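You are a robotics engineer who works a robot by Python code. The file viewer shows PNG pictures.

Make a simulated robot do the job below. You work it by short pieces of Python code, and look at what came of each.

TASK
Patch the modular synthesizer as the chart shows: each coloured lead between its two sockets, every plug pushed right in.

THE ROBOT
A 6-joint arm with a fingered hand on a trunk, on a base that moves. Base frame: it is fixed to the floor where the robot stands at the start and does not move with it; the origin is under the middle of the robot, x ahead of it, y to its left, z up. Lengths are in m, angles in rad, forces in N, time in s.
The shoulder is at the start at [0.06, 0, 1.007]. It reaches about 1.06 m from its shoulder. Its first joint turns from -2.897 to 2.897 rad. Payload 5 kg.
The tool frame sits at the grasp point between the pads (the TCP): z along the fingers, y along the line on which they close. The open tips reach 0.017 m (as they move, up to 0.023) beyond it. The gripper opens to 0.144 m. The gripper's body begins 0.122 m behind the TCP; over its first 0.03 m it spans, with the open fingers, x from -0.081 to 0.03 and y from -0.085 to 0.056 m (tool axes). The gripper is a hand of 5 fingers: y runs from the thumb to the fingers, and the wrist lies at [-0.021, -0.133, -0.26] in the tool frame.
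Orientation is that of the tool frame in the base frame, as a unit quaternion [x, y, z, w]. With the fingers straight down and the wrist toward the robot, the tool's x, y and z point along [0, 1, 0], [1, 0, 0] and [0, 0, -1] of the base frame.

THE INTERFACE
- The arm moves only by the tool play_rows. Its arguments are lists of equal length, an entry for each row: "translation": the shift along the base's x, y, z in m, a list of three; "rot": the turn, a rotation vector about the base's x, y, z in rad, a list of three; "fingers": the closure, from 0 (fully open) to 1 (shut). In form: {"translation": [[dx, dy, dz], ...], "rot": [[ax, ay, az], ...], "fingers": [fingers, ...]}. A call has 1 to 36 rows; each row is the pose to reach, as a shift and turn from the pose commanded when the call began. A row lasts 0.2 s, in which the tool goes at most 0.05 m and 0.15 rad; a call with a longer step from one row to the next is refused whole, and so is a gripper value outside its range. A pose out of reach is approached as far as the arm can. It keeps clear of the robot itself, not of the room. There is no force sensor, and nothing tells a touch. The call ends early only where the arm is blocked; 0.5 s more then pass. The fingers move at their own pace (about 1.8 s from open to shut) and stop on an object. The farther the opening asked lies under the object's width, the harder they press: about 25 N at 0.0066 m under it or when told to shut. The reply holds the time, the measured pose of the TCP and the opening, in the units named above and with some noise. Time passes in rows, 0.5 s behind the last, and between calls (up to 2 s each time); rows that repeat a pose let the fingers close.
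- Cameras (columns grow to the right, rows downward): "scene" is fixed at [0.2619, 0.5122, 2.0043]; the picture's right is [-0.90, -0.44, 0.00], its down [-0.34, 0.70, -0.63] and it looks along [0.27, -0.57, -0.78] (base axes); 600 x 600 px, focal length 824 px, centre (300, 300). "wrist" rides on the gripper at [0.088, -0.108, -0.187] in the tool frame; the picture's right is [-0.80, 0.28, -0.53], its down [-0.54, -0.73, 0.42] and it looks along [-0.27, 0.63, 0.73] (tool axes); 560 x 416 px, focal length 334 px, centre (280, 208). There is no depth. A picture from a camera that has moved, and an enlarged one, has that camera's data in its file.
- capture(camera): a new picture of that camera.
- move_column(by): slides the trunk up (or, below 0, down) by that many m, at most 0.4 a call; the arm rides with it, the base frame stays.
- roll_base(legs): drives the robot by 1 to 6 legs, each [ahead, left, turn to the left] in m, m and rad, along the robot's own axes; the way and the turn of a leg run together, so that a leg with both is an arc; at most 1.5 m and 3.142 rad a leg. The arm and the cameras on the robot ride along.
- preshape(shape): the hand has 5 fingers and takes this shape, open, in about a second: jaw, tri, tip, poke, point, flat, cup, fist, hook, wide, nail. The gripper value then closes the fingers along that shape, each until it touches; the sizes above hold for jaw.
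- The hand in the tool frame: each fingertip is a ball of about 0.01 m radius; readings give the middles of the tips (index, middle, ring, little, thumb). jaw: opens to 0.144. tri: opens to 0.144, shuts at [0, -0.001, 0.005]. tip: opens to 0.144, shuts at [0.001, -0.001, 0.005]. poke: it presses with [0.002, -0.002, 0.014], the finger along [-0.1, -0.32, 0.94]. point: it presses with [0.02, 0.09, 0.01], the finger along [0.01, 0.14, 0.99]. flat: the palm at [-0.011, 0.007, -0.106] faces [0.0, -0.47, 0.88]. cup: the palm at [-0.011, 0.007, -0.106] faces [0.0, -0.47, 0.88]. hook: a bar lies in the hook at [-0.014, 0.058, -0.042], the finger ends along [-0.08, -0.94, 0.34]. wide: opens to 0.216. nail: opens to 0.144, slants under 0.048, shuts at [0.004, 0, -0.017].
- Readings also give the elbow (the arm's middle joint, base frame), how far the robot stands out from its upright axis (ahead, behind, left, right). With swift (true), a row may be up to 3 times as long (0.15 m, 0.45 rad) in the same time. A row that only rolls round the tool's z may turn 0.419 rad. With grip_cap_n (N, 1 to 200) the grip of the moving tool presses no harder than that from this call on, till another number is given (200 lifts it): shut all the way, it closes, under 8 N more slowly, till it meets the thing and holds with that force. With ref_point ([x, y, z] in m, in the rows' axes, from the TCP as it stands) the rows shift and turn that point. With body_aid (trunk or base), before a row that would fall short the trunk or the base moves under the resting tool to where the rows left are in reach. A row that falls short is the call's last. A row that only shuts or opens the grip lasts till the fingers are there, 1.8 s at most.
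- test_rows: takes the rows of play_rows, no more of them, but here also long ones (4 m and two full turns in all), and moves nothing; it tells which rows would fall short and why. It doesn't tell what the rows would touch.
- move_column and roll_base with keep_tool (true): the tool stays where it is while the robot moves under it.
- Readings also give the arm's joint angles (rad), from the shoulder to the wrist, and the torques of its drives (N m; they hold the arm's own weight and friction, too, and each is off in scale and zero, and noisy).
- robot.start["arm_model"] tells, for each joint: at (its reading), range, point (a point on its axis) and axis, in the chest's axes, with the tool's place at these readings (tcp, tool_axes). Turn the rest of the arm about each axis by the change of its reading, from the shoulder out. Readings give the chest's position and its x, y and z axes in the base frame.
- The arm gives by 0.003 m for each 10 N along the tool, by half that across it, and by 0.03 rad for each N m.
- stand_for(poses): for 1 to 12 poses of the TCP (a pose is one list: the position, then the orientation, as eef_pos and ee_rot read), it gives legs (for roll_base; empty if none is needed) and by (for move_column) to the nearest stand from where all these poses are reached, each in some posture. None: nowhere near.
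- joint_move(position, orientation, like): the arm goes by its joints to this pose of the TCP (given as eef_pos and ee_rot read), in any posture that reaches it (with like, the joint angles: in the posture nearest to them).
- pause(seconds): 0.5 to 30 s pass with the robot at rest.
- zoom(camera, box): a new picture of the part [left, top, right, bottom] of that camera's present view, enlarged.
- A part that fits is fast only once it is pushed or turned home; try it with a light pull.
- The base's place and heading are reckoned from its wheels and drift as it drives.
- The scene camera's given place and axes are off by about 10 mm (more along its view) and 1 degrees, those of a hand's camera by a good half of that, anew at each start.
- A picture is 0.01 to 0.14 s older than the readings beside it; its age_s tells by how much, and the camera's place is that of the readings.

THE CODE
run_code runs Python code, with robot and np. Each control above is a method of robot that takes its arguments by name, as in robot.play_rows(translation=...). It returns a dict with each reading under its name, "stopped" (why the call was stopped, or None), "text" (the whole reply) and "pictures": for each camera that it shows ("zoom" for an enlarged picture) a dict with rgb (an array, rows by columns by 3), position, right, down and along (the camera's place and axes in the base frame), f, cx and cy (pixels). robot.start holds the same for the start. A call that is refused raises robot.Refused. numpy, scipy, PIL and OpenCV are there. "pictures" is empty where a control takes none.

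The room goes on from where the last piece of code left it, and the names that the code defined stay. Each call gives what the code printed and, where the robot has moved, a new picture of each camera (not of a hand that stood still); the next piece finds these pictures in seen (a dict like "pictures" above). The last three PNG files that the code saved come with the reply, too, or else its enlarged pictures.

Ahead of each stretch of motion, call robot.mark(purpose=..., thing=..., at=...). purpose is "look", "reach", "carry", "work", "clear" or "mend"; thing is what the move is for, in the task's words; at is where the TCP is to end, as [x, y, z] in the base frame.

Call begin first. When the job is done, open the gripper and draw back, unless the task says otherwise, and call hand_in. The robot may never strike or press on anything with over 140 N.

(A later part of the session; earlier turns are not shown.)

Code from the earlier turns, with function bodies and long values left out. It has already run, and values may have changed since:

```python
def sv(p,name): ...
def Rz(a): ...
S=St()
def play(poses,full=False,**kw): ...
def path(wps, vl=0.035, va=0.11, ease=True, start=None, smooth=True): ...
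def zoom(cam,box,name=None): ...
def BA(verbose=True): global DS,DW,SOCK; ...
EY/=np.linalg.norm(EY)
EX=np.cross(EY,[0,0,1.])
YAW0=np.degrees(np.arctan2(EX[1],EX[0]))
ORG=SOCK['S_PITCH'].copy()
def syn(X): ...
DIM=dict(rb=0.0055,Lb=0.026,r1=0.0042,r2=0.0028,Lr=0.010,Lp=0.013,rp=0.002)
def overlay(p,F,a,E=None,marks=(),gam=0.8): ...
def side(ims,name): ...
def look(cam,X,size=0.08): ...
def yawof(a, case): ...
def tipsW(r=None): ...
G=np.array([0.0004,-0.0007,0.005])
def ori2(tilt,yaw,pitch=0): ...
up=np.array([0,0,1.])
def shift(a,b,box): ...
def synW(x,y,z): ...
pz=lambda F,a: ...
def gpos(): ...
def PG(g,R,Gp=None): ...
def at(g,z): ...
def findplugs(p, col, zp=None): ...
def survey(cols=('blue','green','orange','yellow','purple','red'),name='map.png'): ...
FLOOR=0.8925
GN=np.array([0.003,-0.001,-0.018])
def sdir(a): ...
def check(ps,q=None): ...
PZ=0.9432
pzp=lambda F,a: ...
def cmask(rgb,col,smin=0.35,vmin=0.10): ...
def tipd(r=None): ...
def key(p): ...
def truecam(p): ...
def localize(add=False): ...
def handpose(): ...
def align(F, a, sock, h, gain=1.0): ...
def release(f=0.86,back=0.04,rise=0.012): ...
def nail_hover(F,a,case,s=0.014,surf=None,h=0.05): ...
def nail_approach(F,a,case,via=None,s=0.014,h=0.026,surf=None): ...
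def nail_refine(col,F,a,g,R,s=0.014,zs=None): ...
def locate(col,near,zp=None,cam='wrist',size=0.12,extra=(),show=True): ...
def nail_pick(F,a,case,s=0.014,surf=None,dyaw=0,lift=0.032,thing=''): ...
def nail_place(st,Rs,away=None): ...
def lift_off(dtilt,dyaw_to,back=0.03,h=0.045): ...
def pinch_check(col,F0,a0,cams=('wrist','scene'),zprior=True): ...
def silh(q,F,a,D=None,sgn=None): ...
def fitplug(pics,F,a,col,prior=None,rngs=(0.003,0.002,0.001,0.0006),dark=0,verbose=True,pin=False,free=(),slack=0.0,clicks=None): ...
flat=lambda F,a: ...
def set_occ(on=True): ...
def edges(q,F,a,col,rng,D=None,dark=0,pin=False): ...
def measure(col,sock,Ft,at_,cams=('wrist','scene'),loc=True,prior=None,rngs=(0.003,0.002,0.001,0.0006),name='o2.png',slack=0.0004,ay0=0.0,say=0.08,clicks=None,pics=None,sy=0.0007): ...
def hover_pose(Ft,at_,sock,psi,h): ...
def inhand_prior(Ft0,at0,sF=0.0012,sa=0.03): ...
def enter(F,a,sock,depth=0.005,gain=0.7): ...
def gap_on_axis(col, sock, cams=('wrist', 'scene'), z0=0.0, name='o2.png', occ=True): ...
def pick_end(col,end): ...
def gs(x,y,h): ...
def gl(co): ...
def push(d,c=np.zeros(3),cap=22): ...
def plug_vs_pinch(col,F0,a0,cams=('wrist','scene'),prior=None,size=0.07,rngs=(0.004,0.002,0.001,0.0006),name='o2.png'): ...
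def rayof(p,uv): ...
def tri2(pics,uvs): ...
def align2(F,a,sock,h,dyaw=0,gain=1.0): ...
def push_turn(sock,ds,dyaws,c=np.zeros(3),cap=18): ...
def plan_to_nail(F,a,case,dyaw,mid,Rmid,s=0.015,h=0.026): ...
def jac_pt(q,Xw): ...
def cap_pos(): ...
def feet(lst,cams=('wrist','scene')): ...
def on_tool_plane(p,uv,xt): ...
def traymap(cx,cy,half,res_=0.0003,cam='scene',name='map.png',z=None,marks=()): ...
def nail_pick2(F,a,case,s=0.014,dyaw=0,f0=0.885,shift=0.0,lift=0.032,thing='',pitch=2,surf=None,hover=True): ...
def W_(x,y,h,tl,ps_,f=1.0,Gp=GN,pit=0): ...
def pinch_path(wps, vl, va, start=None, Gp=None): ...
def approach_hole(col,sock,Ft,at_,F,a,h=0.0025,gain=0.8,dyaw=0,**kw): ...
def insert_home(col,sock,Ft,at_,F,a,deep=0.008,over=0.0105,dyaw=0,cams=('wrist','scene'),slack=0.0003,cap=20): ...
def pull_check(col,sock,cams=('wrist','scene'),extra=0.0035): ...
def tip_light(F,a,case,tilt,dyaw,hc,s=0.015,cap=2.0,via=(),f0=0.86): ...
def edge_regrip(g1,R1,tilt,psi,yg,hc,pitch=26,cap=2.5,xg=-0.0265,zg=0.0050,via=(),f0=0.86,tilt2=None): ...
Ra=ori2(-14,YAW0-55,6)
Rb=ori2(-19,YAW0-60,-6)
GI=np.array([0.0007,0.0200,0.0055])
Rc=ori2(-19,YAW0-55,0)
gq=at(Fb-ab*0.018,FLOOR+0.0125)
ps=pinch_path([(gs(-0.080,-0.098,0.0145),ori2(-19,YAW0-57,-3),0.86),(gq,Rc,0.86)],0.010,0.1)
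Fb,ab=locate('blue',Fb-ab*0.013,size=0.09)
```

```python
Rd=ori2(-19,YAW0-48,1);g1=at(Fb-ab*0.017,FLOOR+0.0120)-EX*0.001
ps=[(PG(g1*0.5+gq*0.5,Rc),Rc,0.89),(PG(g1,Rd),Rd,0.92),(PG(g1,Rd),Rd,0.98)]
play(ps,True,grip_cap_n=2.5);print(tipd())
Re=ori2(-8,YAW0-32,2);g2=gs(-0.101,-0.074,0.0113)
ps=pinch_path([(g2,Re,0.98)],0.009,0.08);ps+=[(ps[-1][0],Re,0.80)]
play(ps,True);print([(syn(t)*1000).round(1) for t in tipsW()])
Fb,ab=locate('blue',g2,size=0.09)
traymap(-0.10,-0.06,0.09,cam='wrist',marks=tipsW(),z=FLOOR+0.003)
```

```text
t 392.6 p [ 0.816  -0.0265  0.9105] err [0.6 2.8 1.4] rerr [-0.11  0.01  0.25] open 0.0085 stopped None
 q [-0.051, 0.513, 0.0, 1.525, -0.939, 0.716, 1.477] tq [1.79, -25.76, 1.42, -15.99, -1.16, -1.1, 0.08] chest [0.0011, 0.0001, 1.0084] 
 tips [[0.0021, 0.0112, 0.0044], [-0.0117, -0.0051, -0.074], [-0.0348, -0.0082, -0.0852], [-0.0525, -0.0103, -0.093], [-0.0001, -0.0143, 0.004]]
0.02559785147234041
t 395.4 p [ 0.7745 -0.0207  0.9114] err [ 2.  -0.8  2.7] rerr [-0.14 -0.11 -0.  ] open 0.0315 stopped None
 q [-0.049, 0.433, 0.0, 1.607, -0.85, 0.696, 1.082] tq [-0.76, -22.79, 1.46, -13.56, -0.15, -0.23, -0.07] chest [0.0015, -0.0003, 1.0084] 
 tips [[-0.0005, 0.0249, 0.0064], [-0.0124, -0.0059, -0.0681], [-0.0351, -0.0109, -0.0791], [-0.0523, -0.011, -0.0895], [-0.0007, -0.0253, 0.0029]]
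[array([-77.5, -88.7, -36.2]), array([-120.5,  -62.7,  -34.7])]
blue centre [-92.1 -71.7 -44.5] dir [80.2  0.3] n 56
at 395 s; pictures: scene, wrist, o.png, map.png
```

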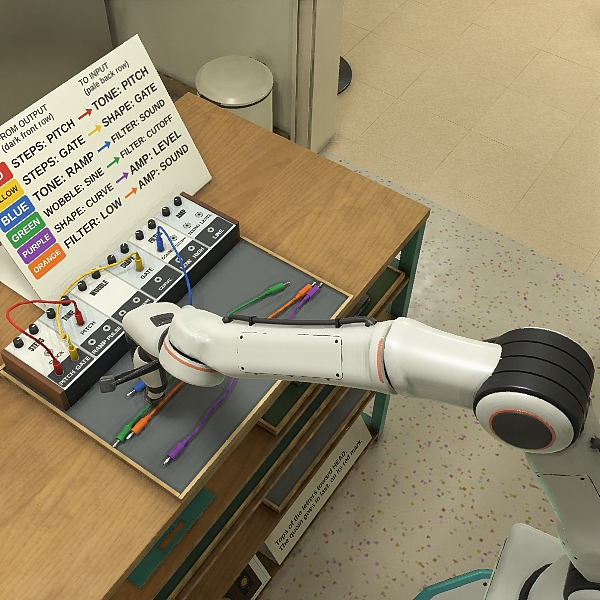

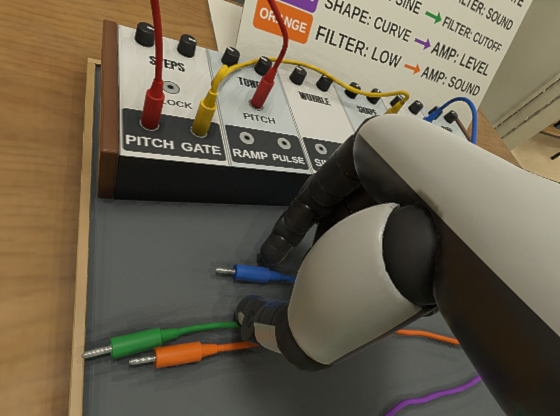

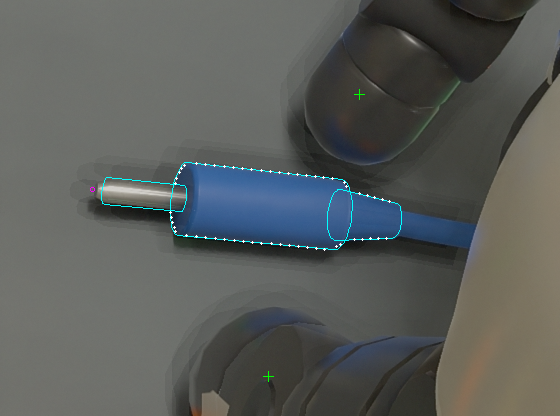

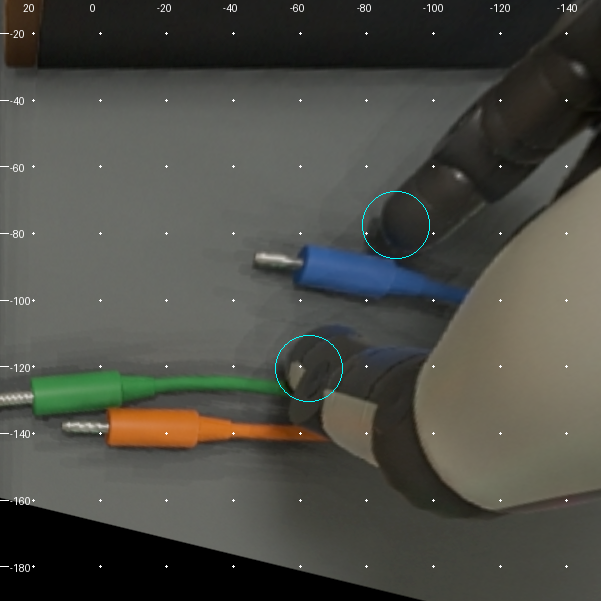

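```python
Rf=ori2(0,YAW0-34,5)
robot.mark(purpose='reach',thing='blue lead, fallen plug',at=PG(at(Fb-ab*0.014,FLOOR+0.0105),Rf,GN).tolist())
play(pinch_path([(gs(-0.102,-0.074,0.024),S.R,0.8),(gs(-0.114,-0.070,0.040),Rf,0.7)],0.012,0.1))
r=robot.preshape(shape='nail');S.f=0.0;S.last=r
Fb,ab=locate('blue',Fb-ab*0.013,size=0.09,show=False)
Ph=PG(at(Fb-ab*0.014,FLOOR+0.046)-EX*0.004,Rf,GN)
ps=[(S.p+(Ph-S.p)*min(1,max(0,i-2)/6),Rf,min(0.87,0.125*(i+1))) for i in range(9)]+[(Ph-up*0.009,Rf,0.87),(Ph-up*0.019,Rf,0.87)]
play(ps,True);print(tipd(),[(syn(t)*1000).round(1) for t in tipsW()])
Fb,ab=locate('blue',Fb-ab*0.013,size=0.08)
```

```text
t 397.6 p [ 0.7615 -0.0135  0.9371] err [ 1.1 -0.2 -0.4] rerr [0.11 0.01 0.21] open 0.0424 stopped None
blue centre [-90.6 -71.2 -44.4] dir [80.2  0.1] n 56
t 403.0 p [ 0.7794 -0.02    0.9003] err [ 0.4  1.8 -1.4] rerr [0.11 0.01 0.21] open 0.0214 stopped None
 q [-0.113, 0.511, 0.0, 1.522, -1.051, 0.878, 1.134] tq [0.82, -28.24, 1.55, -17.21, -1.34, -1.02, 0.26] chest [0.0015, 0.0001, 1.0084] 
 tips [[0.0046, 0.0195, -0.0164], [-0.0139, -0.0057, -0.0677], [-0.0351, -0.0109, -0.0791], [-0.0518, -0.0114, -0.0896], [0.003, -0.0246, -0.018]]
0.04415801173060219 [array([-76.7, -80.6, -23.8]), array([-114.3,  -57.4,  -26. ])]
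blue centre [-92.5 -71.8 -44.3] dir [80.2  0.1] n 52
at 403 s; pictures: scene, wrist, o.png
```

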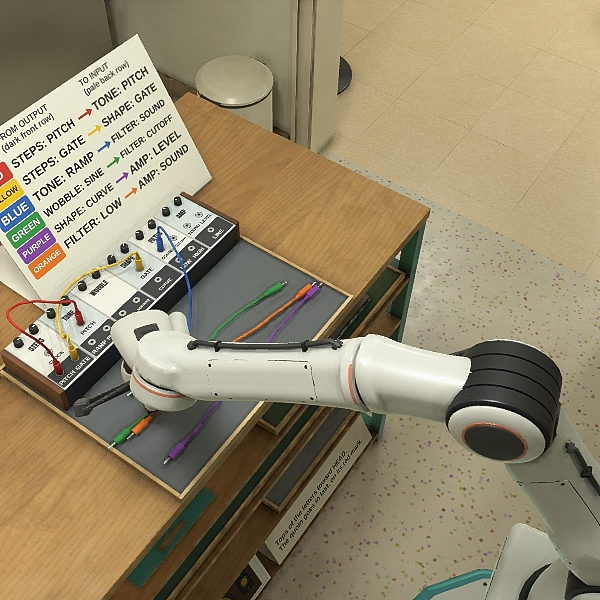

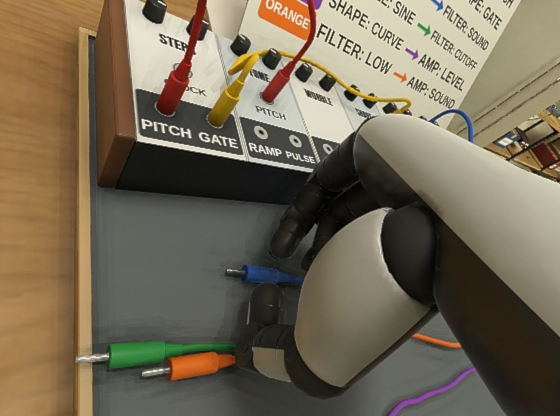

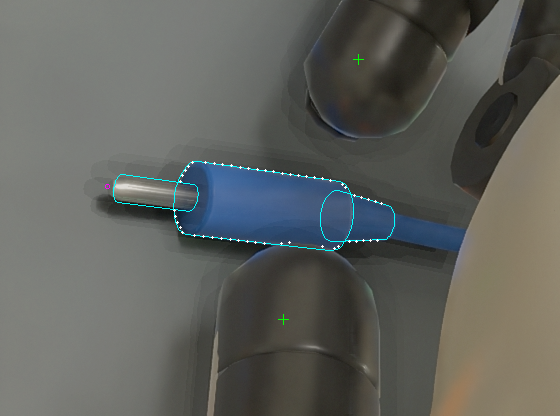

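```python
ok=nail_pick2(Fb,ab,'B',s=0.0155,dyaw=-23,f0=0.87,shift=-0.002,pitch=4,thing='blue lead, second plug',hover=False)
if ok:
    st=at(synW(0.001,-0.110,0),PZ);Rs=ori2(-3,YAW0-22,0)
    robot.mark(purpose='carry',thing='blue lead, second plug: to the panel for a pin-down grip',at=PG(st+up*0.0118,Rs,GN).tolist())
    ps=pinch_path([(synW(-0.085,-0.088,0.018),ori2(0,YAW0-30,2),1),(synW(-0.045,-0.104,0.036),Rs,1),(st+up*0.022,Rs,1),(st+up*0.0124,Rs,1)],0.016,0.11,Gp=GN);check(ps)
    play(ps,True);print(tipd())
    if tipd()>0.022:
        play([(S.p,S.R,0.85)],True)
        Fb,ab=locate('blue',st,zp=ORG[2]+0.0058,size=0.08)
        print('rel yaw B',yawof(ab,'B')-YAW0,[(syn(t_)*1000).round(1) for t_ in tipsW()])
```

```text
rows 4 ikerr 0.0 max step [0.01 0.01 0.   0.   0.03 0.02 0.03] min|q6| 0.84 end [-0.1   0.53  0.    1.52 -1.03  0.84  1.12]
t 403.9 p [ 0.7784 -0.021   0.887 ] err [-0.6  1.6  1.9] rerr [ 0.11 -0.02  0.1 ] open 0.0203 stopped None
[array([-77.2, -81.5, -37.4]), array([-111.6,  -61.4,  -38.7])]
t 405.4 p [ 0.7784 -0.0213  0.887 ] err [-0.6  1.3  1.9] rerr [-0.05 -0.22  0.  ] open 0.0057 stopped None
t 406.6 p [ 0.7785 -0.0222  0.9183] err [-0.5  0.4  1.2] rerr [-0.1  -0.12 -0.  ] open 0.0044 stopped None
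 q [-0.103, 0.494, 0.0, 1.499, -1.0, 0.897, 1.047] tq [1.25, -27.09, 1.58, -17.91, -1.22, -1.08, 0.19] chest [0.0014, 0.0001, 1.0084] 
 tips [[0.0049, 0.0107, -0.0156], [-0.0119, -0.0045, -0.0813], [-0.036, -0.0072, -0.0911], [-0.0516, -0.0077, -0.0984], [0.0041, -0.0159, -0.0174]]
tips 0.026672832620477337
rows 11 ikerr 0.0 max step [0.03 0.06 0.   0.09 0.09 0.03 0.12] min|q6| 0.87 end [ 0.05  0.74  0.    1.04 -0.59  0.92  0.43]
t 409.2 p [ 0.8686 -0.072   0.9377] err [ 0.3 -0.6  0.2] rerr [0.11 0.03 0.11] open 0.0043 stopped None
 q [0.052, 0.73, 0.0, 1.052, -0.581, 0.909, 0.428] tq [0.92, -31.64, 1.3, -18.58, -0.76, -2.14, 0.21] chest [0.0016, -0.0002, 1.0084] 
 tips [[0.0043, 0.0097, -0.0161], [-0.0119, -0.0045, -0.0813], [-0.036, -0.0072, -0.0911], [-0.0516, -0.0077, -0.0984], [0.0041, -0.0159, -0.0174]]
0.025633766793040778
t 411.2 p [ 0.8682 -0.0717  0.9368] err [-0.1 -0.3 -0.7] rerr [ 0.07 -0.13  0.1 ] open 0.0223 stopped None
 q [0.052, 0.73, 0.0, 1.052, -0.583, 0.908, 0.429] tq [1.05, -33.15, 1.28, -18.75, -0.74, -2.11, 0.19] chest [0.0018, -0.0002, 1.0084] 
 tips [[0.004, 0.0218, -0.0164], [-0.0124, -0.0062, -0.0674], [-0.0345, -0.0101, -0.0779], [-0.0512, -0.0118, -0.0898], [0.0032, -0.0224, -0.0173]]
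blue centre [   2.4 -105.3    5.9] dir [31.1 -0. ] n 41
rel yaw B -58.92925322759427 [array([  22.5, -117.8,   11.3]), array([ -18.8, -102.1,   12.1])]
at 411 s; pictures: scene, wrist, o.png
```

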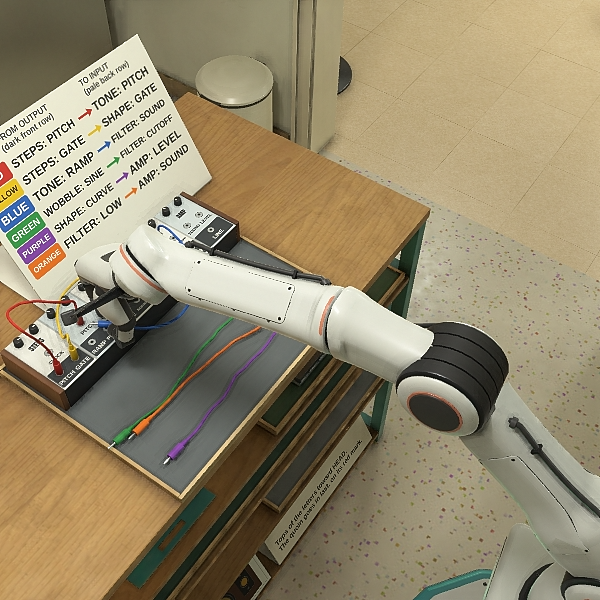

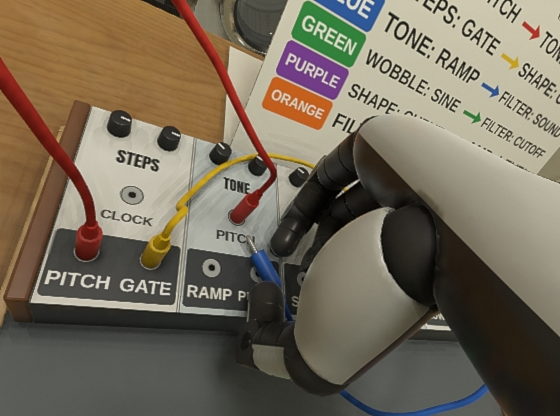

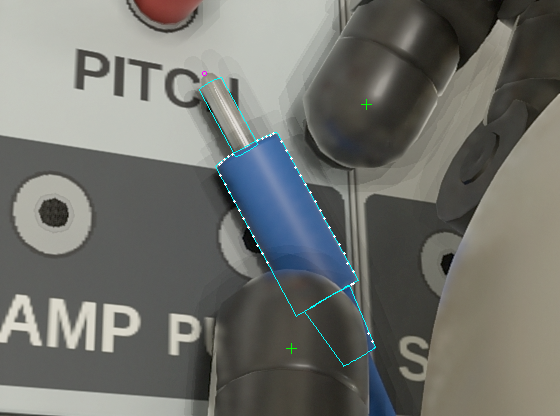

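```python
lift_off(-12,YAW0-34)
r=robot.preshape(shape='tip');S.f=0.0;S.last=r
Fb,ab=locate('blue',Fb-ab*0.013,zp=ORG[2]+0.0058,size=0.1,show=False)
print('rel yaw B',yawof(ab,'B')-YAW0)
g,R=tip_light(Fb,ab,'B',-24,12,0.012,s=0.0135)
F2,a2=locate('blue',g,zp=ORG[2]+0.0058,size=0.07)
print([(syn(t)*1000).round(1) for t in tipsW()],(syn(F2-a2*0.0135)*1000).round(1),(syn(g)*1000).round(1),tipd())
```

```text
rows 6 ikerr 0.0 max step [0.   0.05 0.   0.07 0.01 0.02 0.11] min|q6| 0.88 end [ 0.05  0.56  0.    1.23 -0.61  0.88  0.73]
t 412.9 p [ 0.8381 -0.0675  0.9822] err [-0.5 -0.5 -0.3] rerr [-0.16 -0.24 -0.11] open 0.0234 stopped None
blue centre [   1.6 -104.2    5.4] dir [28.5  0.3] n 56
rel yaw B -61.51371370094539
rows 8 ikerr 0.0 max step [0.01 0.01 0.   0.03 0.05 0.03 0.14] min|q6| 0.75 end [ 0.02  0.57  0.    1.31 -0.81  0.75  1.31]
t 416.0 p [ 0.8683 -0.0659  0.9734] err [ 0.6 -0.5 -0.2] rerr [-0.41  0.17 -0.08] open 0.028 stopped None
 q [0.017, 0.567, 0.0, 1.311, -0.819, 0.75, 1.319] tq [0.9, -30.63, 1.49, -18.84, -1.08, -1.85, 0.08] chest [0.0016, -0.0001, 1.0084] 
 tips [[0.0008, 0.021, 0.0061], [-0.0124, -0.0062, -0.0674], [-0.036, -0.01, -0.0779], [-0.0526, -0.0114, -0.0878], [0.0001, -0.0281, 0.0041]]
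blue centre [   2.2 -104.6    5.8] dir [28.6 -0. ] n 34
[array([  16.5, -120.9,   26.8]), array([-16.4, -84.4,  26.5])] [   1.7 -104.8    5.8] [   1.2 -104.4   13.1] 0.04914570174491357
at 416 s; pictures: scene, wrist, o.png
```

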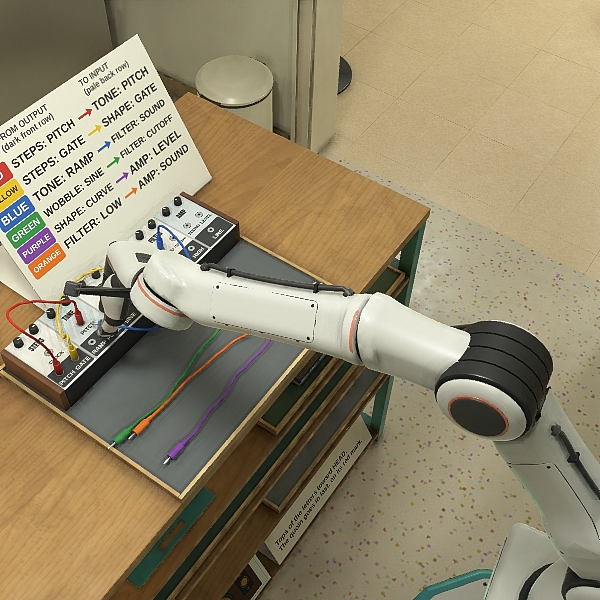

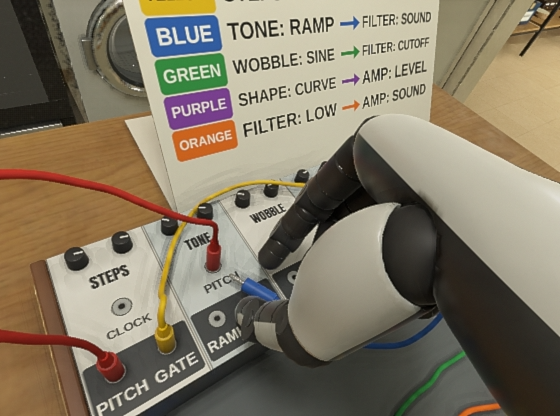

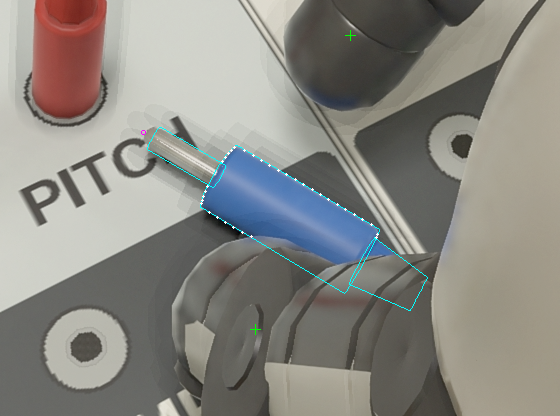

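```python
def edge_regrip(g1,R1,tilt,psi,yg,hc,pitch=26,cap=2.5,xg=-0.0265,zg=0.0050,via=(),f0=0.86,tilt2=None,fc=0.925):
    ps=path([(PG(g1+up*0.006,R1),R1,f0),(PG(g1,R1),R1,f0)],vl=0.007)
    ps+=[(PG(g1,R1),R1,0.98)]
    play(ps,grip_cap_n=cap)
    wa=zoom('wrist',[225,235,305,325]);print('light',tipd())
    R2=ori2(tilt if tilt2 is None else tilt2,YAW0+psi,3);g2=at(synW(xg+0.0025,yg,0),PZ+hc)
    R3=ori2(tilt,YAW0+psi,pitch);g3=at(synW(xg,yg,0),PZ+zg)
    robot.mark(purpose='work',thing='slide the plug to the panel edge for a centred grip',at=PG(g3,R3).tolist())
    ps=pinch_path([(at(synW(x,y,0),PZ+hc),ori2(tl,YAW0+p_,2),0.98) for x,y,tl,p_ in via]+[(g2,R2,0.98)],0.008,0.10)
    ps2=[(p,R,0.95 if i<1 else fc) for i,(p,R,f) in enumerate(pinch_path([(g3,R3,fc)],0.02,0.09,start=ps[-1]))]
    check(ps+ps2);play(ps)
    wb=zoom('wrist',[225,235,305,325]);print('at edge',tipd())
    if tipd()<0.0205:
        side([overlay(i,None,None,gam=0.7) for i in (wa,wb)],'o.png');return g3,R3
    play(ps2,True)
    wc=zoom('wrist',[225,235,305,325])
    side([overlay(i,None,None,None,[],gam=0.7).crop((60,0,460,416)) for i in (wa,wb,wc)],'o.png')
    print('tips',[(syn(t)*1000).round(1) for t in tipsW()],tipd(),'cam h over tray',round((cap_pos()[2]-FLOOR)*1000))
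    return g3,R3
g3,R3=edge_regrip(g,R,-46,-12,-0.108,0.0115,pitch=28,zg=0.0046,xg=-0.0265,via=[(-0.011,-0.106,-28,-25)],tilt2=-39)
localize()
a0=Rz(YAW0+72)@np.array([1.,0,0]);F0=at(g3+a0*0.016,ORG[2]+0.0057)
F,a_,off=plug_vs_pinch('blue',F0,a0,rngs=(0.005,0.003,0.002,0.001,0.0006))
print((syn(F-a_*0.016)*1000).round(1))
```

```text
t 418.6 p [ 0.8683 -0.0637  0.9614] err [0.6 1.7 1.8] rerr [-0.14  0.13 -0.14] open 0.0014 stopped None
light 0.0242258126798669
rows 18 ikerr 0.0 max step [0.04 0.02 0.   0.06 0.3  0.08 0.33] min|q6| 0.44 end [ 0.34  0.59  0.    1.72  1.93  0.87 -1.98]
t 421.1 p [ 0.8444 -0.0671  0.9593] err [ 1.1 -0.2  0.9] rerr [-0.01 -0.08 -0.35] open 0.0049 stopped None
at edge 0.023373489255992565
t 423.2 p [ 0.8398 -0.067   0.9508] err [ 0.4 -0.5 -0.1] rerr [-0.27 -0.14 -0.62] open 0.0097 stopped None
 q [0.342, 0.579, 0.0, 1.73, 1.951, 0.871, -1.998] tq [0.91, -26.39, 1.57, -15.37, 0.52, 2.78, 0.01] chest [0.0014, -0.0005, 1.0084] 
 tips [[0.0015, 0.0155, 0.0052], [-0.012, -0.0048, -0.0669], [-0.0353, -0.0099, -0.0791], [-0.0527, -0.0122, -0.0886], [0.0006, -0.0174, 0.0047]]
tips [array([ -12.1, -110.6,   13.8]), array([ -40.5, -105.3,   -2.1])] 0.03291610548044832 cam h over tray 178
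sockets seen ['RAMP']
n [28, 38] pinch from front 19.6 offset tool [-2.2  1.   1.6] syn [ 2.  -0.8 -1.9] a_t [0.6344 0.1435 0.7596] dir [68.2  0.1]
[ -22.6 -106.     3.6]
at 423 s; pictures: scene, wrist, o.png, o2.png
```

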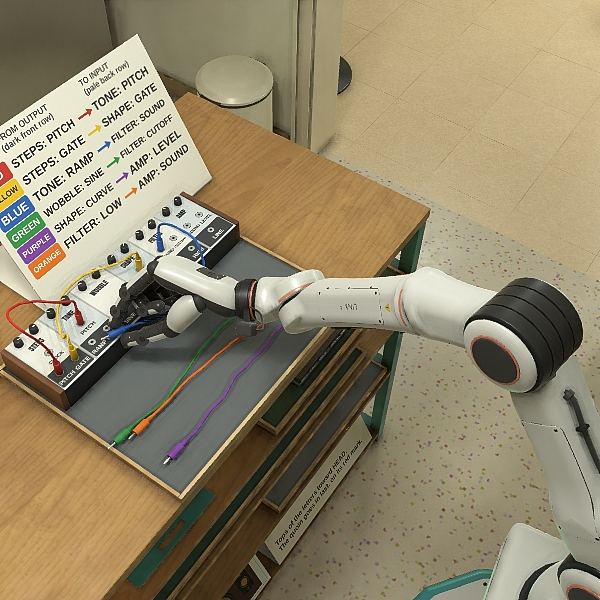

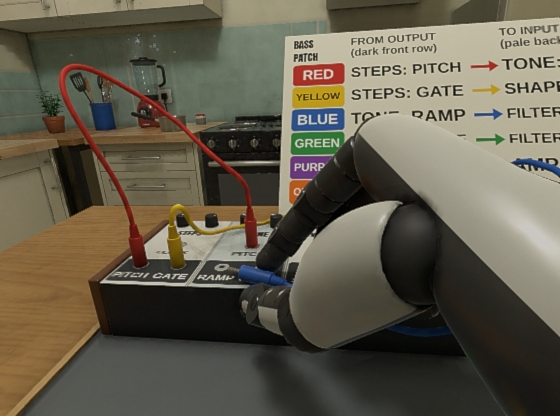

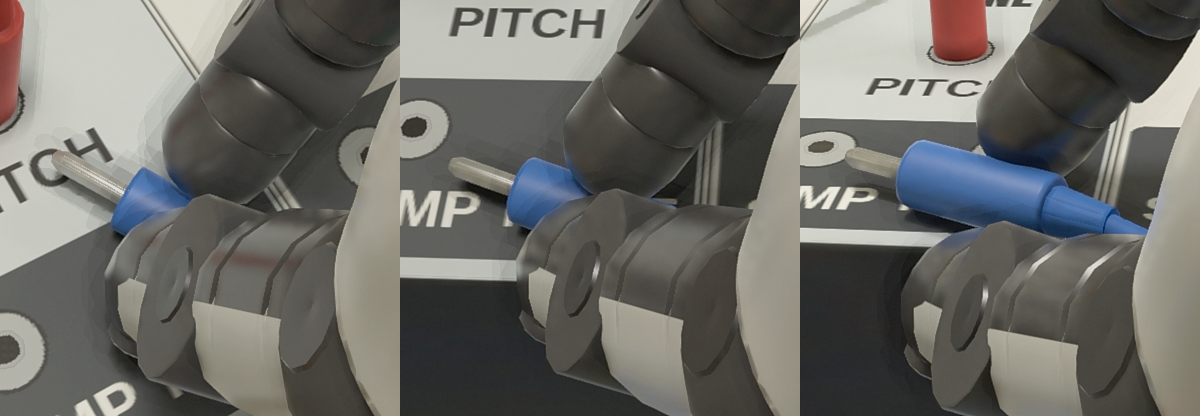

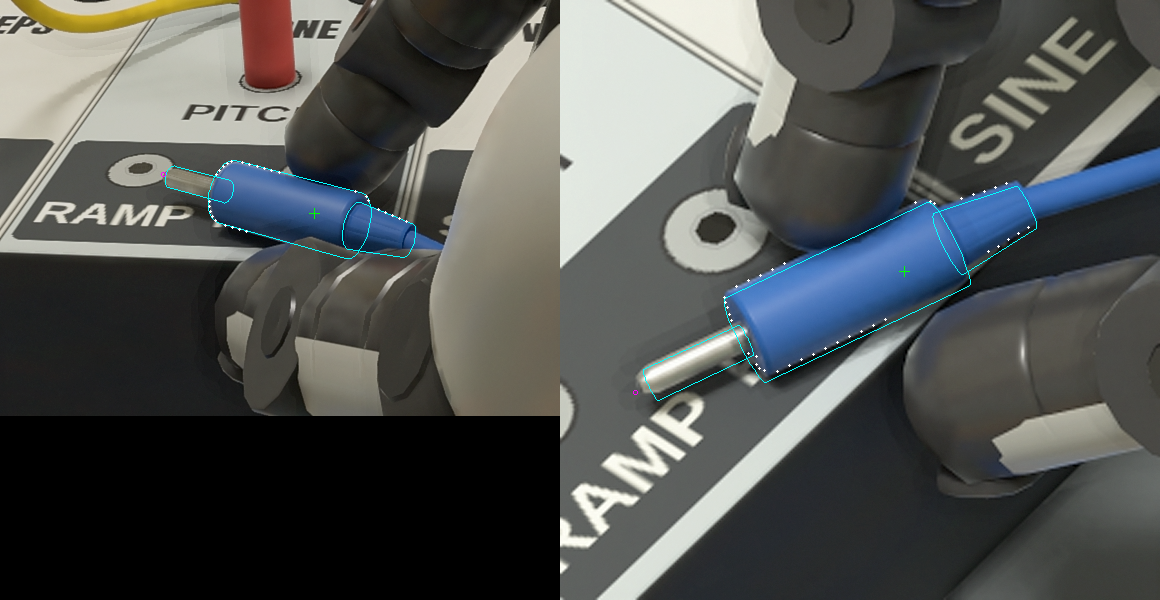

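```python
play([(S.p,S.R,1.0)],True,grip_cap_n=8)
robot.mark(purpose='carry',thing='blue lead, second plug to TONE: RAMP',at=PG(SOCK['RAMP']+up*0.018,ori2(44,YAW0+12)).tolist())
Rm=ori2(-32,YAW0-6,14)
play(pinch_path([(g3+up*0.012-EX*0.002,ori2(-42,YAW0-10,24),1.0),(synW(-0.036,-0.102,0.036),Rm,1.0)],0.012,0.11),True,grip_cap_n=10)
print(tipd())
at0=np.array([0.66,0.02,0.75]);at0/=np.linalg.norm(at0);Ft0=G+at0*0.0185
Ft,at_,F,a_=measure('blue',None,Ft0,at0,prior=inhand_prior(Ft0,at0,sF=0.003,sa=0.1),slack=0.0008,say=0.2,sy=0.002,rngs=(0.004,0.003,0.002,0.001,0.0006))
```

```text
t 424.5 p [ 0.8397 -0.0668  0.9507] err [ 0.3 -0.3 -0.2] rerr [-0.18  0.08 -0.52] open 0.0081 stopped None
 q [0.342, 0.581, 0.0, 1.73, 1.95, 0.871, -1.997] tq [1.02, -26.71, 1.46, -14.91, 0.64, 2.63, -0.07] chest [0.0014, -0.0005, 1.0084] 
 tips [[0.0019, 0.0133, 0.0059], [-0.0121, -0.005, -0.0749], [-0.0349, -0.0098, -0.085], [-0.0512, -0.01, -0.0945], [0.0008, -0.0123, 0.004]]
t 427.0 p [ 0.8339 -0.0576  0.9832] err [1.9 1.1 1. ] rerr [-0.16  0.03 -0.14] open 0.0072 stopped None
 q [0.284, 0.478, 0.0, 1.56, 1.157, 0.559, -1.073] tq [1.41, -28.52, 1.48, -18.4, 0.93, 0.35, 0.08] chest [0.0015, -0.0004, 1.0084] 
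 tips [[0.0017, 0.0134, 0.0062], [-0.0121, -0.0023, -0.0831], [-0.036, -0.0056, -0.0929], [-0.0531, -0.0081, -0.0996], [0.0013, -0.0126, 0.0033]]
0.026164288639288477
sockets seen ['RAMP']
blue F [ 0.8415 -0.0385  0.9706] a [ 0.3644  0.8846 -0.2912] n [30, 33] mad 0.15 sd mm [0.74 0.13 0.8 ] deg [1. 1.] {} [[-0.2 -0.3 -0. ]]
tool F [ 0.0105 -0.0005  0.0217] a [0.6391 0.0574 0.767 ] in-hand angle 50.2 pinch from front 19.3 offset [-2.2 -1.   1.9]
at 427 s; pictures: scene, wrist, o2.png
```

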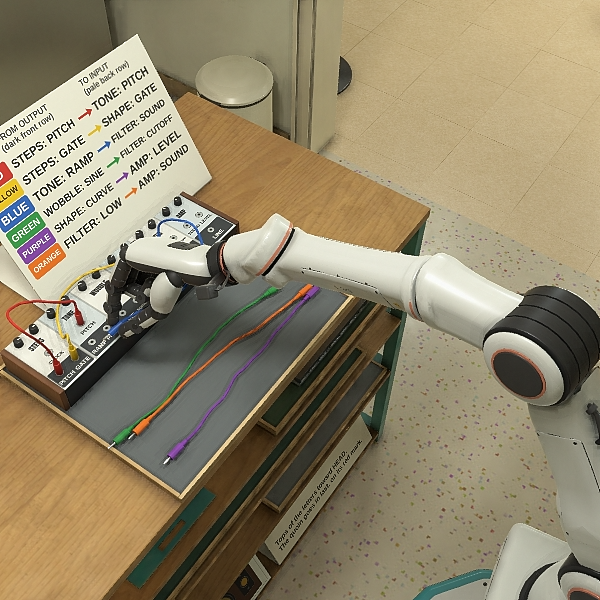

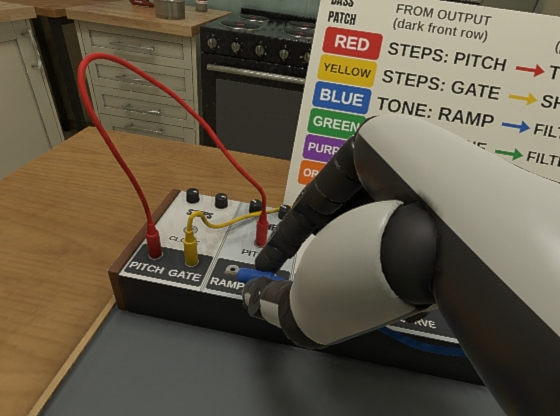

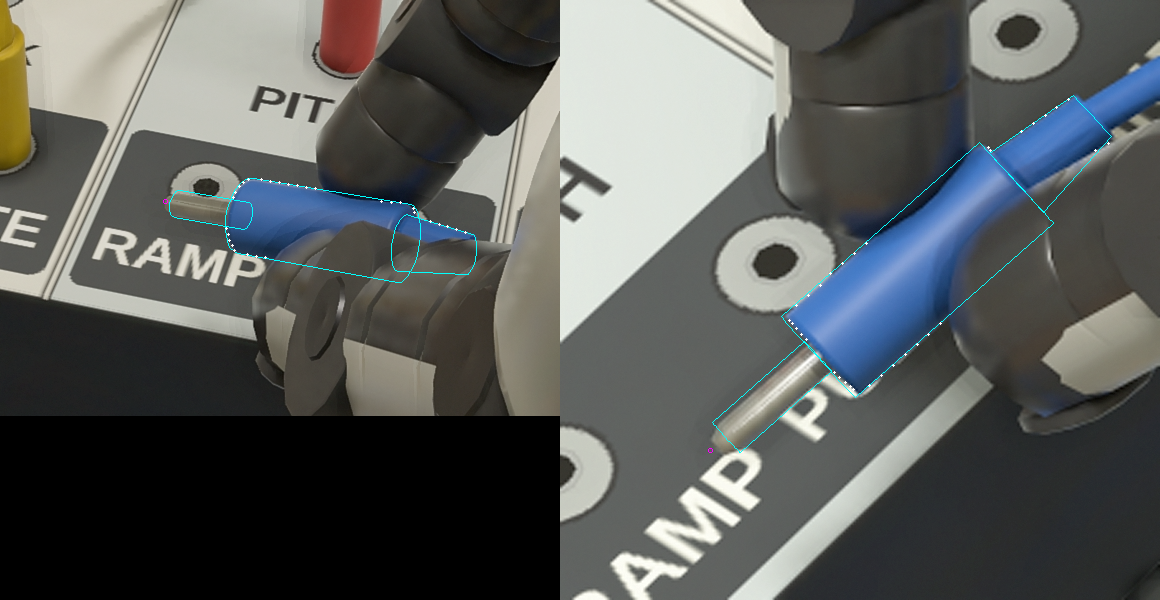

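```python
Ftc=G+at_*0.019+np.array([-0.0005,0,0.0004])
Ph,Rh=hover_pose(Ftc,at_,'RAMP',16,0.008)
gh=Ph+Rh@G
ps=pinch_path([(synW(-0.040,-0.085,0.048),ori2(5,YAW0+6,6),1.0),(synW(-0.025,-0.073,0.048),Rh,1.0),(gh+up*0.003,Rh,1.0)],0.014,0.11)+[(Ph,Rh,1.0)];check(ps)
play(ps,True);print(tipd())
Ft1,at1,F,a_=measure('blue','RAMP',Ftc,at_,cams=('wrist',),prior=inhand_prior(Ftc,at_,sF=0.0015,sa=0.04),say=0.2,sy=0.001,ay0=at_[1])
```

```text
rows 17 ikerr 0.0 max step [0.04 0.04 0.   0.07 0.26 0.07 0.19] min|q6| 0.5 end [-0.16  0.76  0.    0.98 -1.03  1.   -0.15]
t 431.5 p [ 0.8738 -0.0265  0.9868] err [-0.1 -0.8 -0.3] rerr [0.25 0.03 0.04] open 0.0071 stopped None
 q [-0.155, 0.749, 0.0, 0.991, -1.03, 1.0, -0.15] tq [1.19, -33.96, 1.36, -18.6, -1.28, -1.89, 0.37] chest [0.0018, 0.0002, 1.0084] 
 tips [[0.0017, 0.0134, 0.0062], [-0.0121, -0.0023, -0.0831], [-0.036, -0.0056, -0.0929], [-0.0531, -0.0081, -0.0996], [-0.0002, -0.011, 0.0044]]
0.024539967400141343
sockets seen ['RAMP', 'PULSE', 'SINE', 'SQUARE', 'CUTOFF', 'CURVE']
dv mrad/mm [ 1.7 -0.4 -0.5 -0.2  1.   0.6] rms 0.16
blue F [ 0.8731 -0.0307  0.9626] a [-0.031  -0.0436 -0.9986] n [30] mad 0.18 sd mm [0.53 0.73 0.54] deg [1.7 0.7] {} 
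tool F [0.0126 0.0002 0.0203] a [0.6056 0.0208 0.7955] in-hand angle 52.7 pinch from front 19.6 offset [ 0.3  0.5 -0.2]
tip-socket mm (syn) [-0.41 -2.1   6.6 ] tilt deg [-1.4 -2.7]
at 432 s; pictures: scene, wrist, o2.png
```

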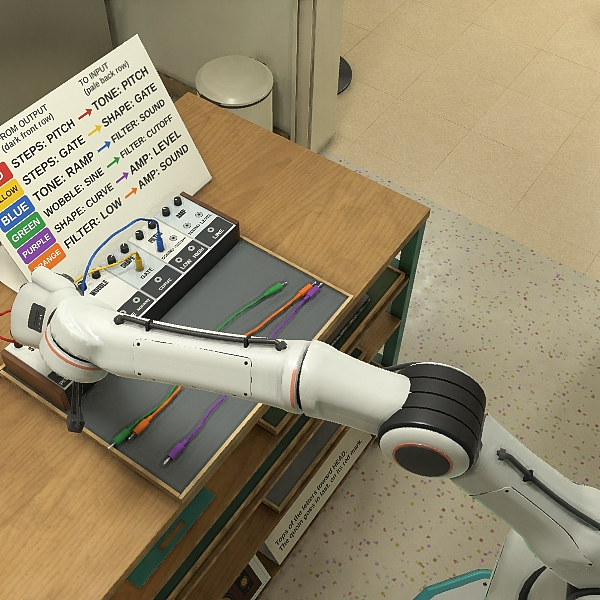

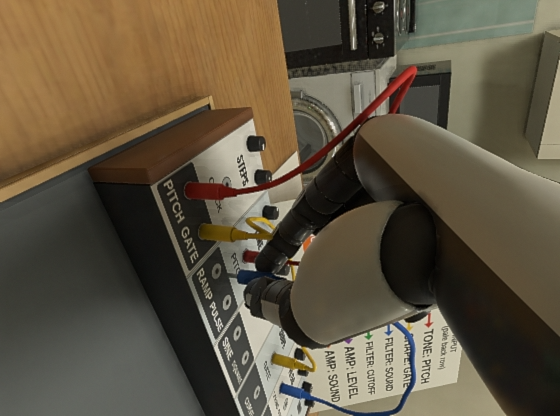

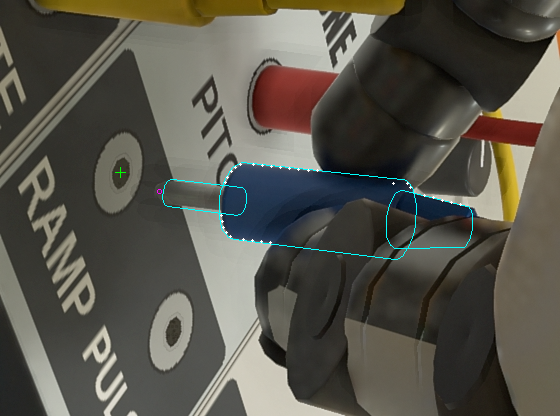

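```python
Ft,at_=Ft1,at1
def approach_hole(col,sock,Ft,at_,F,a,h=0.0025,gain=0.8,dyaw=0,sy=0.002,sF=0.002,**kw):
    P_,R_=align2(F,a,sock,h,dyaw,gain)
    robot.mark(purpose='work',thing=col+' plug into '+sock,at=(P_-up*0.017).tolist())
    hh=(F+a*DIM['Lp'])[2]-SOCK[sock][2]-h
    ps=path([(P_+up*max(0.0008,hh*0.35),R_,1.0)],vl=0.004,va=0.08,ease=False)+[(P_,R_,1.0)]
    play(ps,True)
    kw.setdefault('slack',0.0003)
    return measure(col,sock,Ft,at_,prior=inhand_prior(Ft,at_,sF=sF,sa=0.06),say=0.2,sy=sy,**kw)
Ft,at_,F,a_=approach_hole('blue','RAMP',Ft,at_,F,a_,h=0.002,gain=0.7,cams=('wrist',),sy=0.001,sF=0.0012)
sv(look('wrist',SOCK['RAMP']+up*0.003,0.022),'a.png')
```

```text
t 432.3 p [ 0.8754 -0.0255  0.9827] err [ 1.7 -0.7  0.1] rerr [-0.04 -0.2  -0.03] open 0.0071 stopped None
 q [-0.148, 0.728, 0.0, 1.038, -1.018, 0.942, -0.093] tq [1.17, -33.31, 1.59, -19.09, -1.29, -1.73, 0.26] chest [0.0019, 0.0002, 1.0084] 
 tips [[0.0017, 0.0134, 0.0062], [-0.0121, -0.0023, -0.0831], [-0.036, -0.0056, -0.0929], [-0.0531, -0.0081, -0.0996], [-0.0002, -0.011, 0.0044]]
sockets seen ['RAMP', 'PULSE', 'SINE', 'SQUARE', 'CURVE']
dv mrad/mm [ 0.5 -0.3 -0.5 -0.3  0.1  0.1] rms 0.11
blue F [ 0.8741 -0.0295  0.9576] a [-0.0099 -0.011  -0.9999] n [32] mad 0.18 sd mm [0.48 0.61 0.47] deg [1.6 0.7] {} 
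tool F [ 0.0123 -0.0011  0.0218] a [0.6121 0.0177 0.7906] in-hand angle 52.2 pinch from front 20.6 offset [-0.7 -0.7  0.5]
tip-socket mm (syn) [ 0.62 -0.27  1.53] tilt deg [-0.5 -0.7]
at 432 s; pictures: scene, wrist, o2.png, a.png
```

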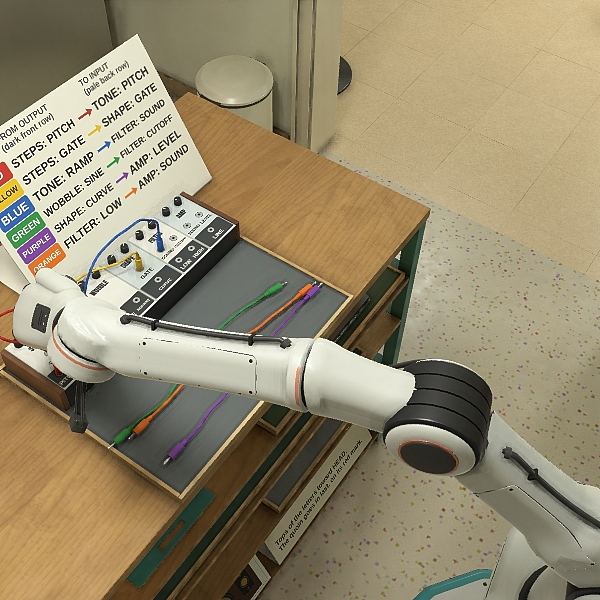

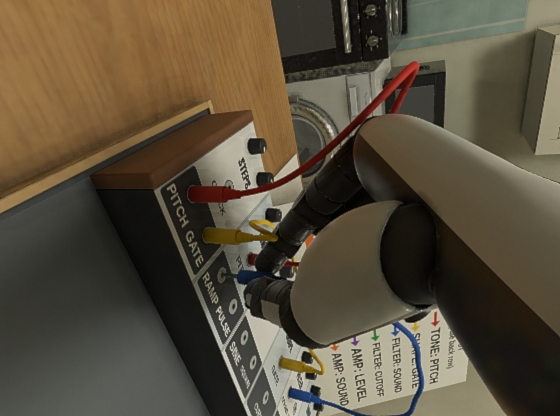

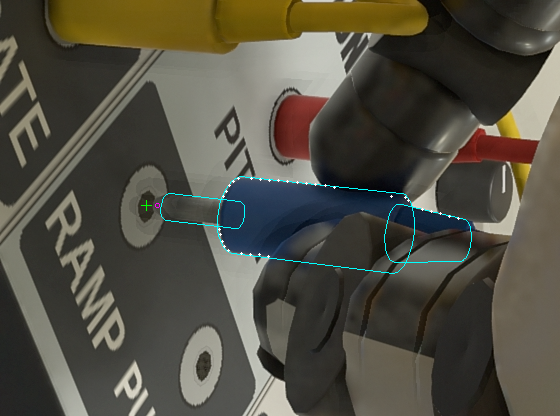

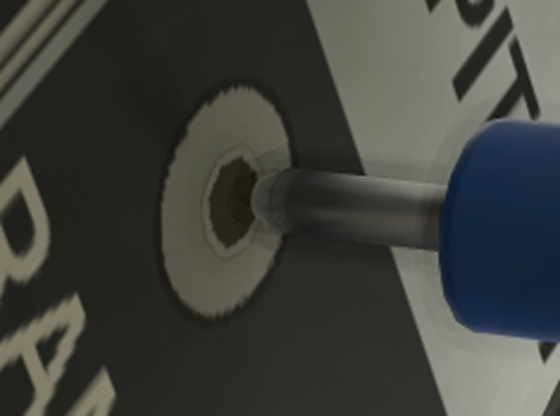

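```python
Ft,at_,F,a_,ok=insert_home('blue','RAMP',Ft,at_,F,a_,deep=0.0085,cams=('wrist',),cap=19)
```

```text
t 433.3 p [ 0.8756 -0.0246  0.9746] err [ 2.4 -0.1  2. ] rerr [ 0.04 -0.27 -0.01] open 0.0071 stopped None
 q [-0.15, 0.731, 0.0, 1.054, -1.028, 0.927, -0.065] tq [0.55, -29.64, 1.4, -15.74, -0.79, -1.05, 0.45] chest [0.0016, 0.0002, 1.0085] 
 tips [[0.0017, 0.0134, 0.0062], [-0.0121, -0.0023, -0.0831], [-0.036, -0.0056, -0.0929], [-0.0531, -0.0081, -0.0996], [-0.0014, -0.0114, 0.003]]
sockets seen ['PULSE', 'SINE', 'SQUARE', 'CURVE']
dv mrad/mm [ 2.  -1.4  0.3 -1.  -0.2  0.4] rms 0.15
blue F [ 0.8754 -0.0313  0.9499] a [ 0.0043 -0.0965 -0.9953] n [25] mad 0.13 sd mm [0.75 0.98 0.78] deg [2.1 0.4] {} 
tool F [ 0.0088 -0.0008  0.0227] a [0.5387 0.0184 0.8423] in-hand angle 57.4 pinch from front 19.4 offset [-2.1 -0.5  1.4]
tip-socket mm (syn) [ 2.49 -3.01 -6.13] tilt deg [ 1.  -5.4]
STOP: depth 0.006126188764816298 tilt 5.545755009104698
at 433 s; pictures: scene, wrist, o.png
```

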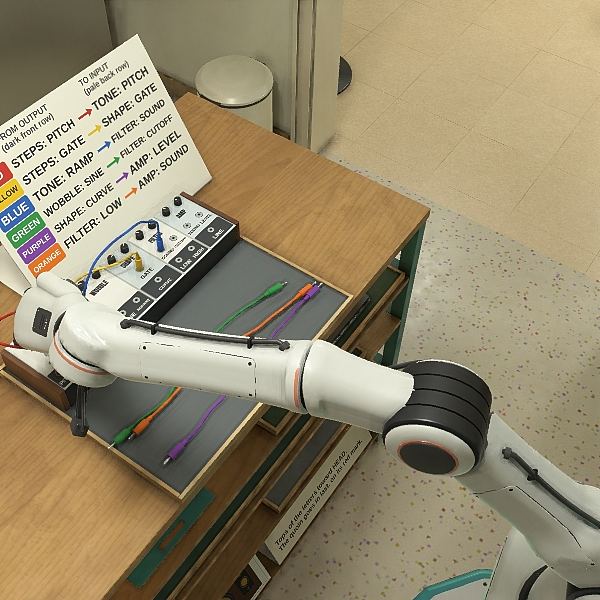

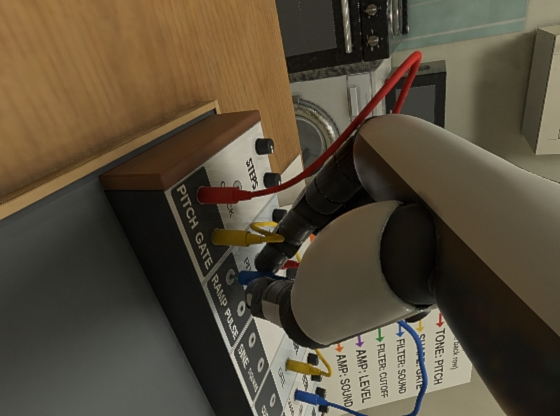

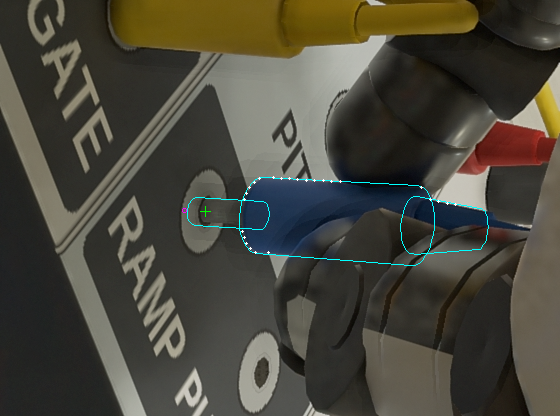

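```python
def in_hole(col,sock,F0,a0,cams=('wrist',),name='o.png'):
    localize();set_occ();X=SOCK[sock];Pn,Rn=handpose();m=Pn+Rn@G
    pics=[look(c,X+up*0.014,0.055) for c in cams]
    def pr(F,a):
        t=(X[2]-0.001-F[2])/a[2];d=(F-m)@a;off=Rn.T@(F-a*d-m)
        return np.r_[(F+a*t-X)[:2]/0.0003,off[1]/0.0015]
    F,a,E=fitplug(pics,F0,a0,col,prior=pr,rngs=(0.003,0.002,0.001,0.0006),slack=0.0003 if len(pics)>1 else 0,verbose=False);set_occ(False)
    d=(F-m)@a;off=F-a*d-m
    print('depth',round((X[2]-(F+a*DIM['Lp'])[2])*1000,1),'tilt',np.degrees([a@EX,a@EY]).round(1),'pinch-axis',((syn(m)-syn(X))*1000).round(1),'offset tool',(Rn.T@off*1000).round(1),'from front',round(d*1000,1),'n',[len(e) for e in E])
    side([overlay(i,F,a,e_,[X],gam=0.6) for i,e_ in zip(pics,E)],name)
    return F,a,F-a*d
F,a_,pp=in_hole('blue','RAMP',F-EX*0.002+EY*0.002+up*0.001,a_)
print('plug at pinch - axis',((syn(pp)-syn(SOCK['RAMP']))*1000).round(1))
```

```text
sockets seen ['PULSE', 'SINE', 'SQUARE', 'CURVE']
dv mrad/mm [ 2.1 -1.4  0.2 -1.  -0.1  0.4] rms 0.16
depth 5.3 tilt [-3.6 -0.1] pinch-axis [ 1.7  2.7 26.9] offset tool [-2.1 -0.7  1.6] from front 18.2 n [32]
plug at pinch - axis [ 1.8 -0.  26.9]
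at 433 s; pictures: o.png
```

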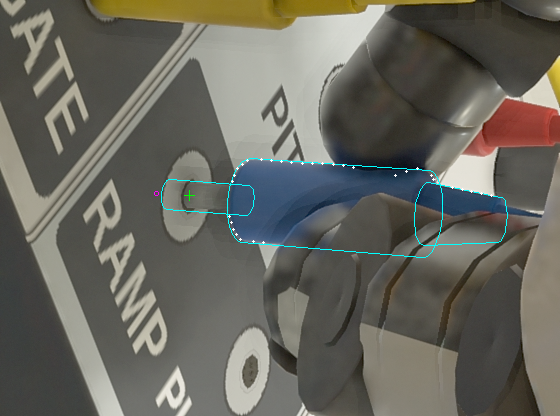

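```python
c=-EX*0.0017-EY*0.0022;p0=S.p.copy()
play([(p0+c*0.6,S.R,1.0),(p0+c-up*0.001,S.R,1.0),(p0+c-up*0.003,S.R,1.0),(p0+c-up*0.005,S.R,1.0)],True)
F,a_,pp=in_hole('blue','RAMP',SOCK['RAMP']+up*0.005,-up)
```

```text
t 434.3 p [ 0.8727 -0.0259  0.9718] err [1.5 0.5 4.2] rerr [ 0.01 -0.47  0.14] open 0.0071 stopped None
 q [-0.148, 0.723, 0.0, 1.073, -1.035, 0.911, -0.047] tq [1.05, -27.71, 1.38, -14.94, -0.63, -0.6, 0.38] chest [0.0015, 0.0002, 1.0084] 
 tips [[0.0017, 0.0134, 0.0062], [-0.0121, -0.0023, -0.0831], [-0.036, -0.0056, -0.0929], [-0.0531, -0.0081, -0.0996], [-0.0014, -0.0114, 0.003]]
sockets seen ['SINE', 'SQUARE', 'CURVE']
dv mrad/mm [ 1.1 -0.1 -0.5 -0.1  0.4  0.3] rms 0.41
depth 7.4 tilt [ 2.4 -1.8] pinch-axis [-1.   0.1 25.4] offset tool [ 0.5 -0.  -0.4] from front 18.8 n [30]
at 434 s; pictures: scene, wrist, o.png
```

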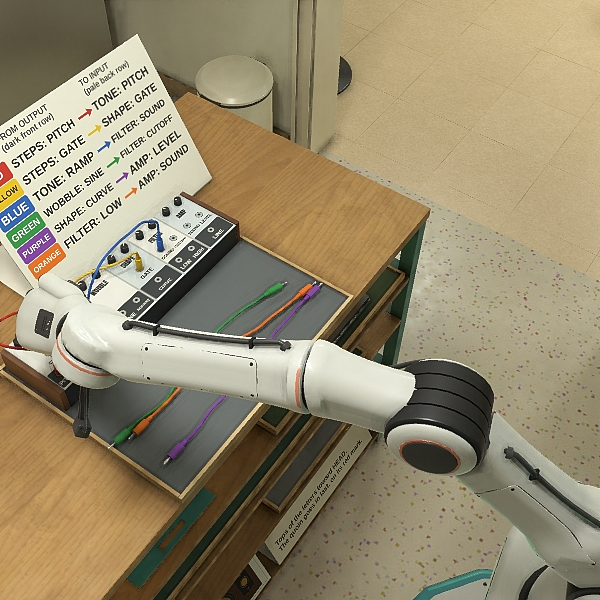

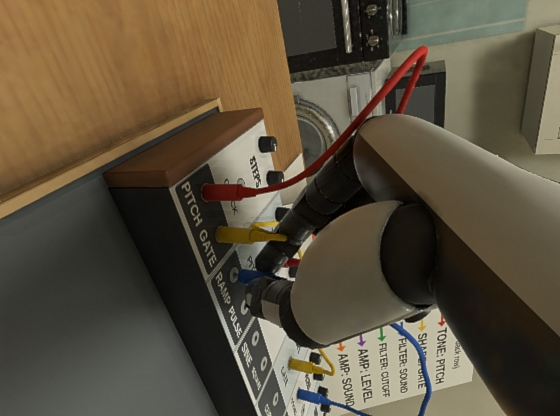

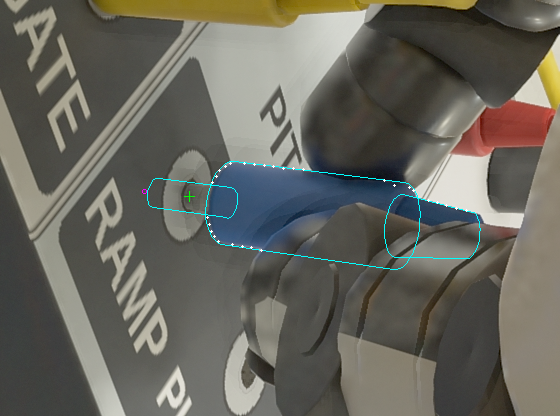

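```python
push(0.0135,EX*0.0003,cap=18)
gap_on_axis('blue','RAMP',cams=('wrist',),z0=-0.0003);print(tipd())
```

```text
t 435.5 p [ 0.8726 -0.0242  0.9646] err [ 1.1  2.2 10.5] rerr [-0.19 -0.69  0.05] open 0.0061 stopped None
 q [-0.15, 0.73, 0.0, 1.087, -1.049, 0.892, -0.017] tq [0.96, -20.61, 1.62, -10.13, 0.28, 0.51, 0.52] chest [0.0005, 0.0002, 1.0082] 
 tips [[0.0014, 0.0137, 0.0059], [-0.0121, -0.0023, -0.0831], [-0.036, -0.0056, -0.0929], [-0.0531, -0.0081, -0.0996], [-0.0022, -0.0115, 0.003]]
sockets seen ['SINE', 'SQUARE']
dv mrad/mm [ 0.5 -1.4  0.4 -1.4 -0.2  0.1] rms 0.12
blue RAMP gap mm 0.0 tilt [-0.7 -1.1] n [25]
0.02562049960480865
at 436 s; pictures: scene, wrist, o2.png
```

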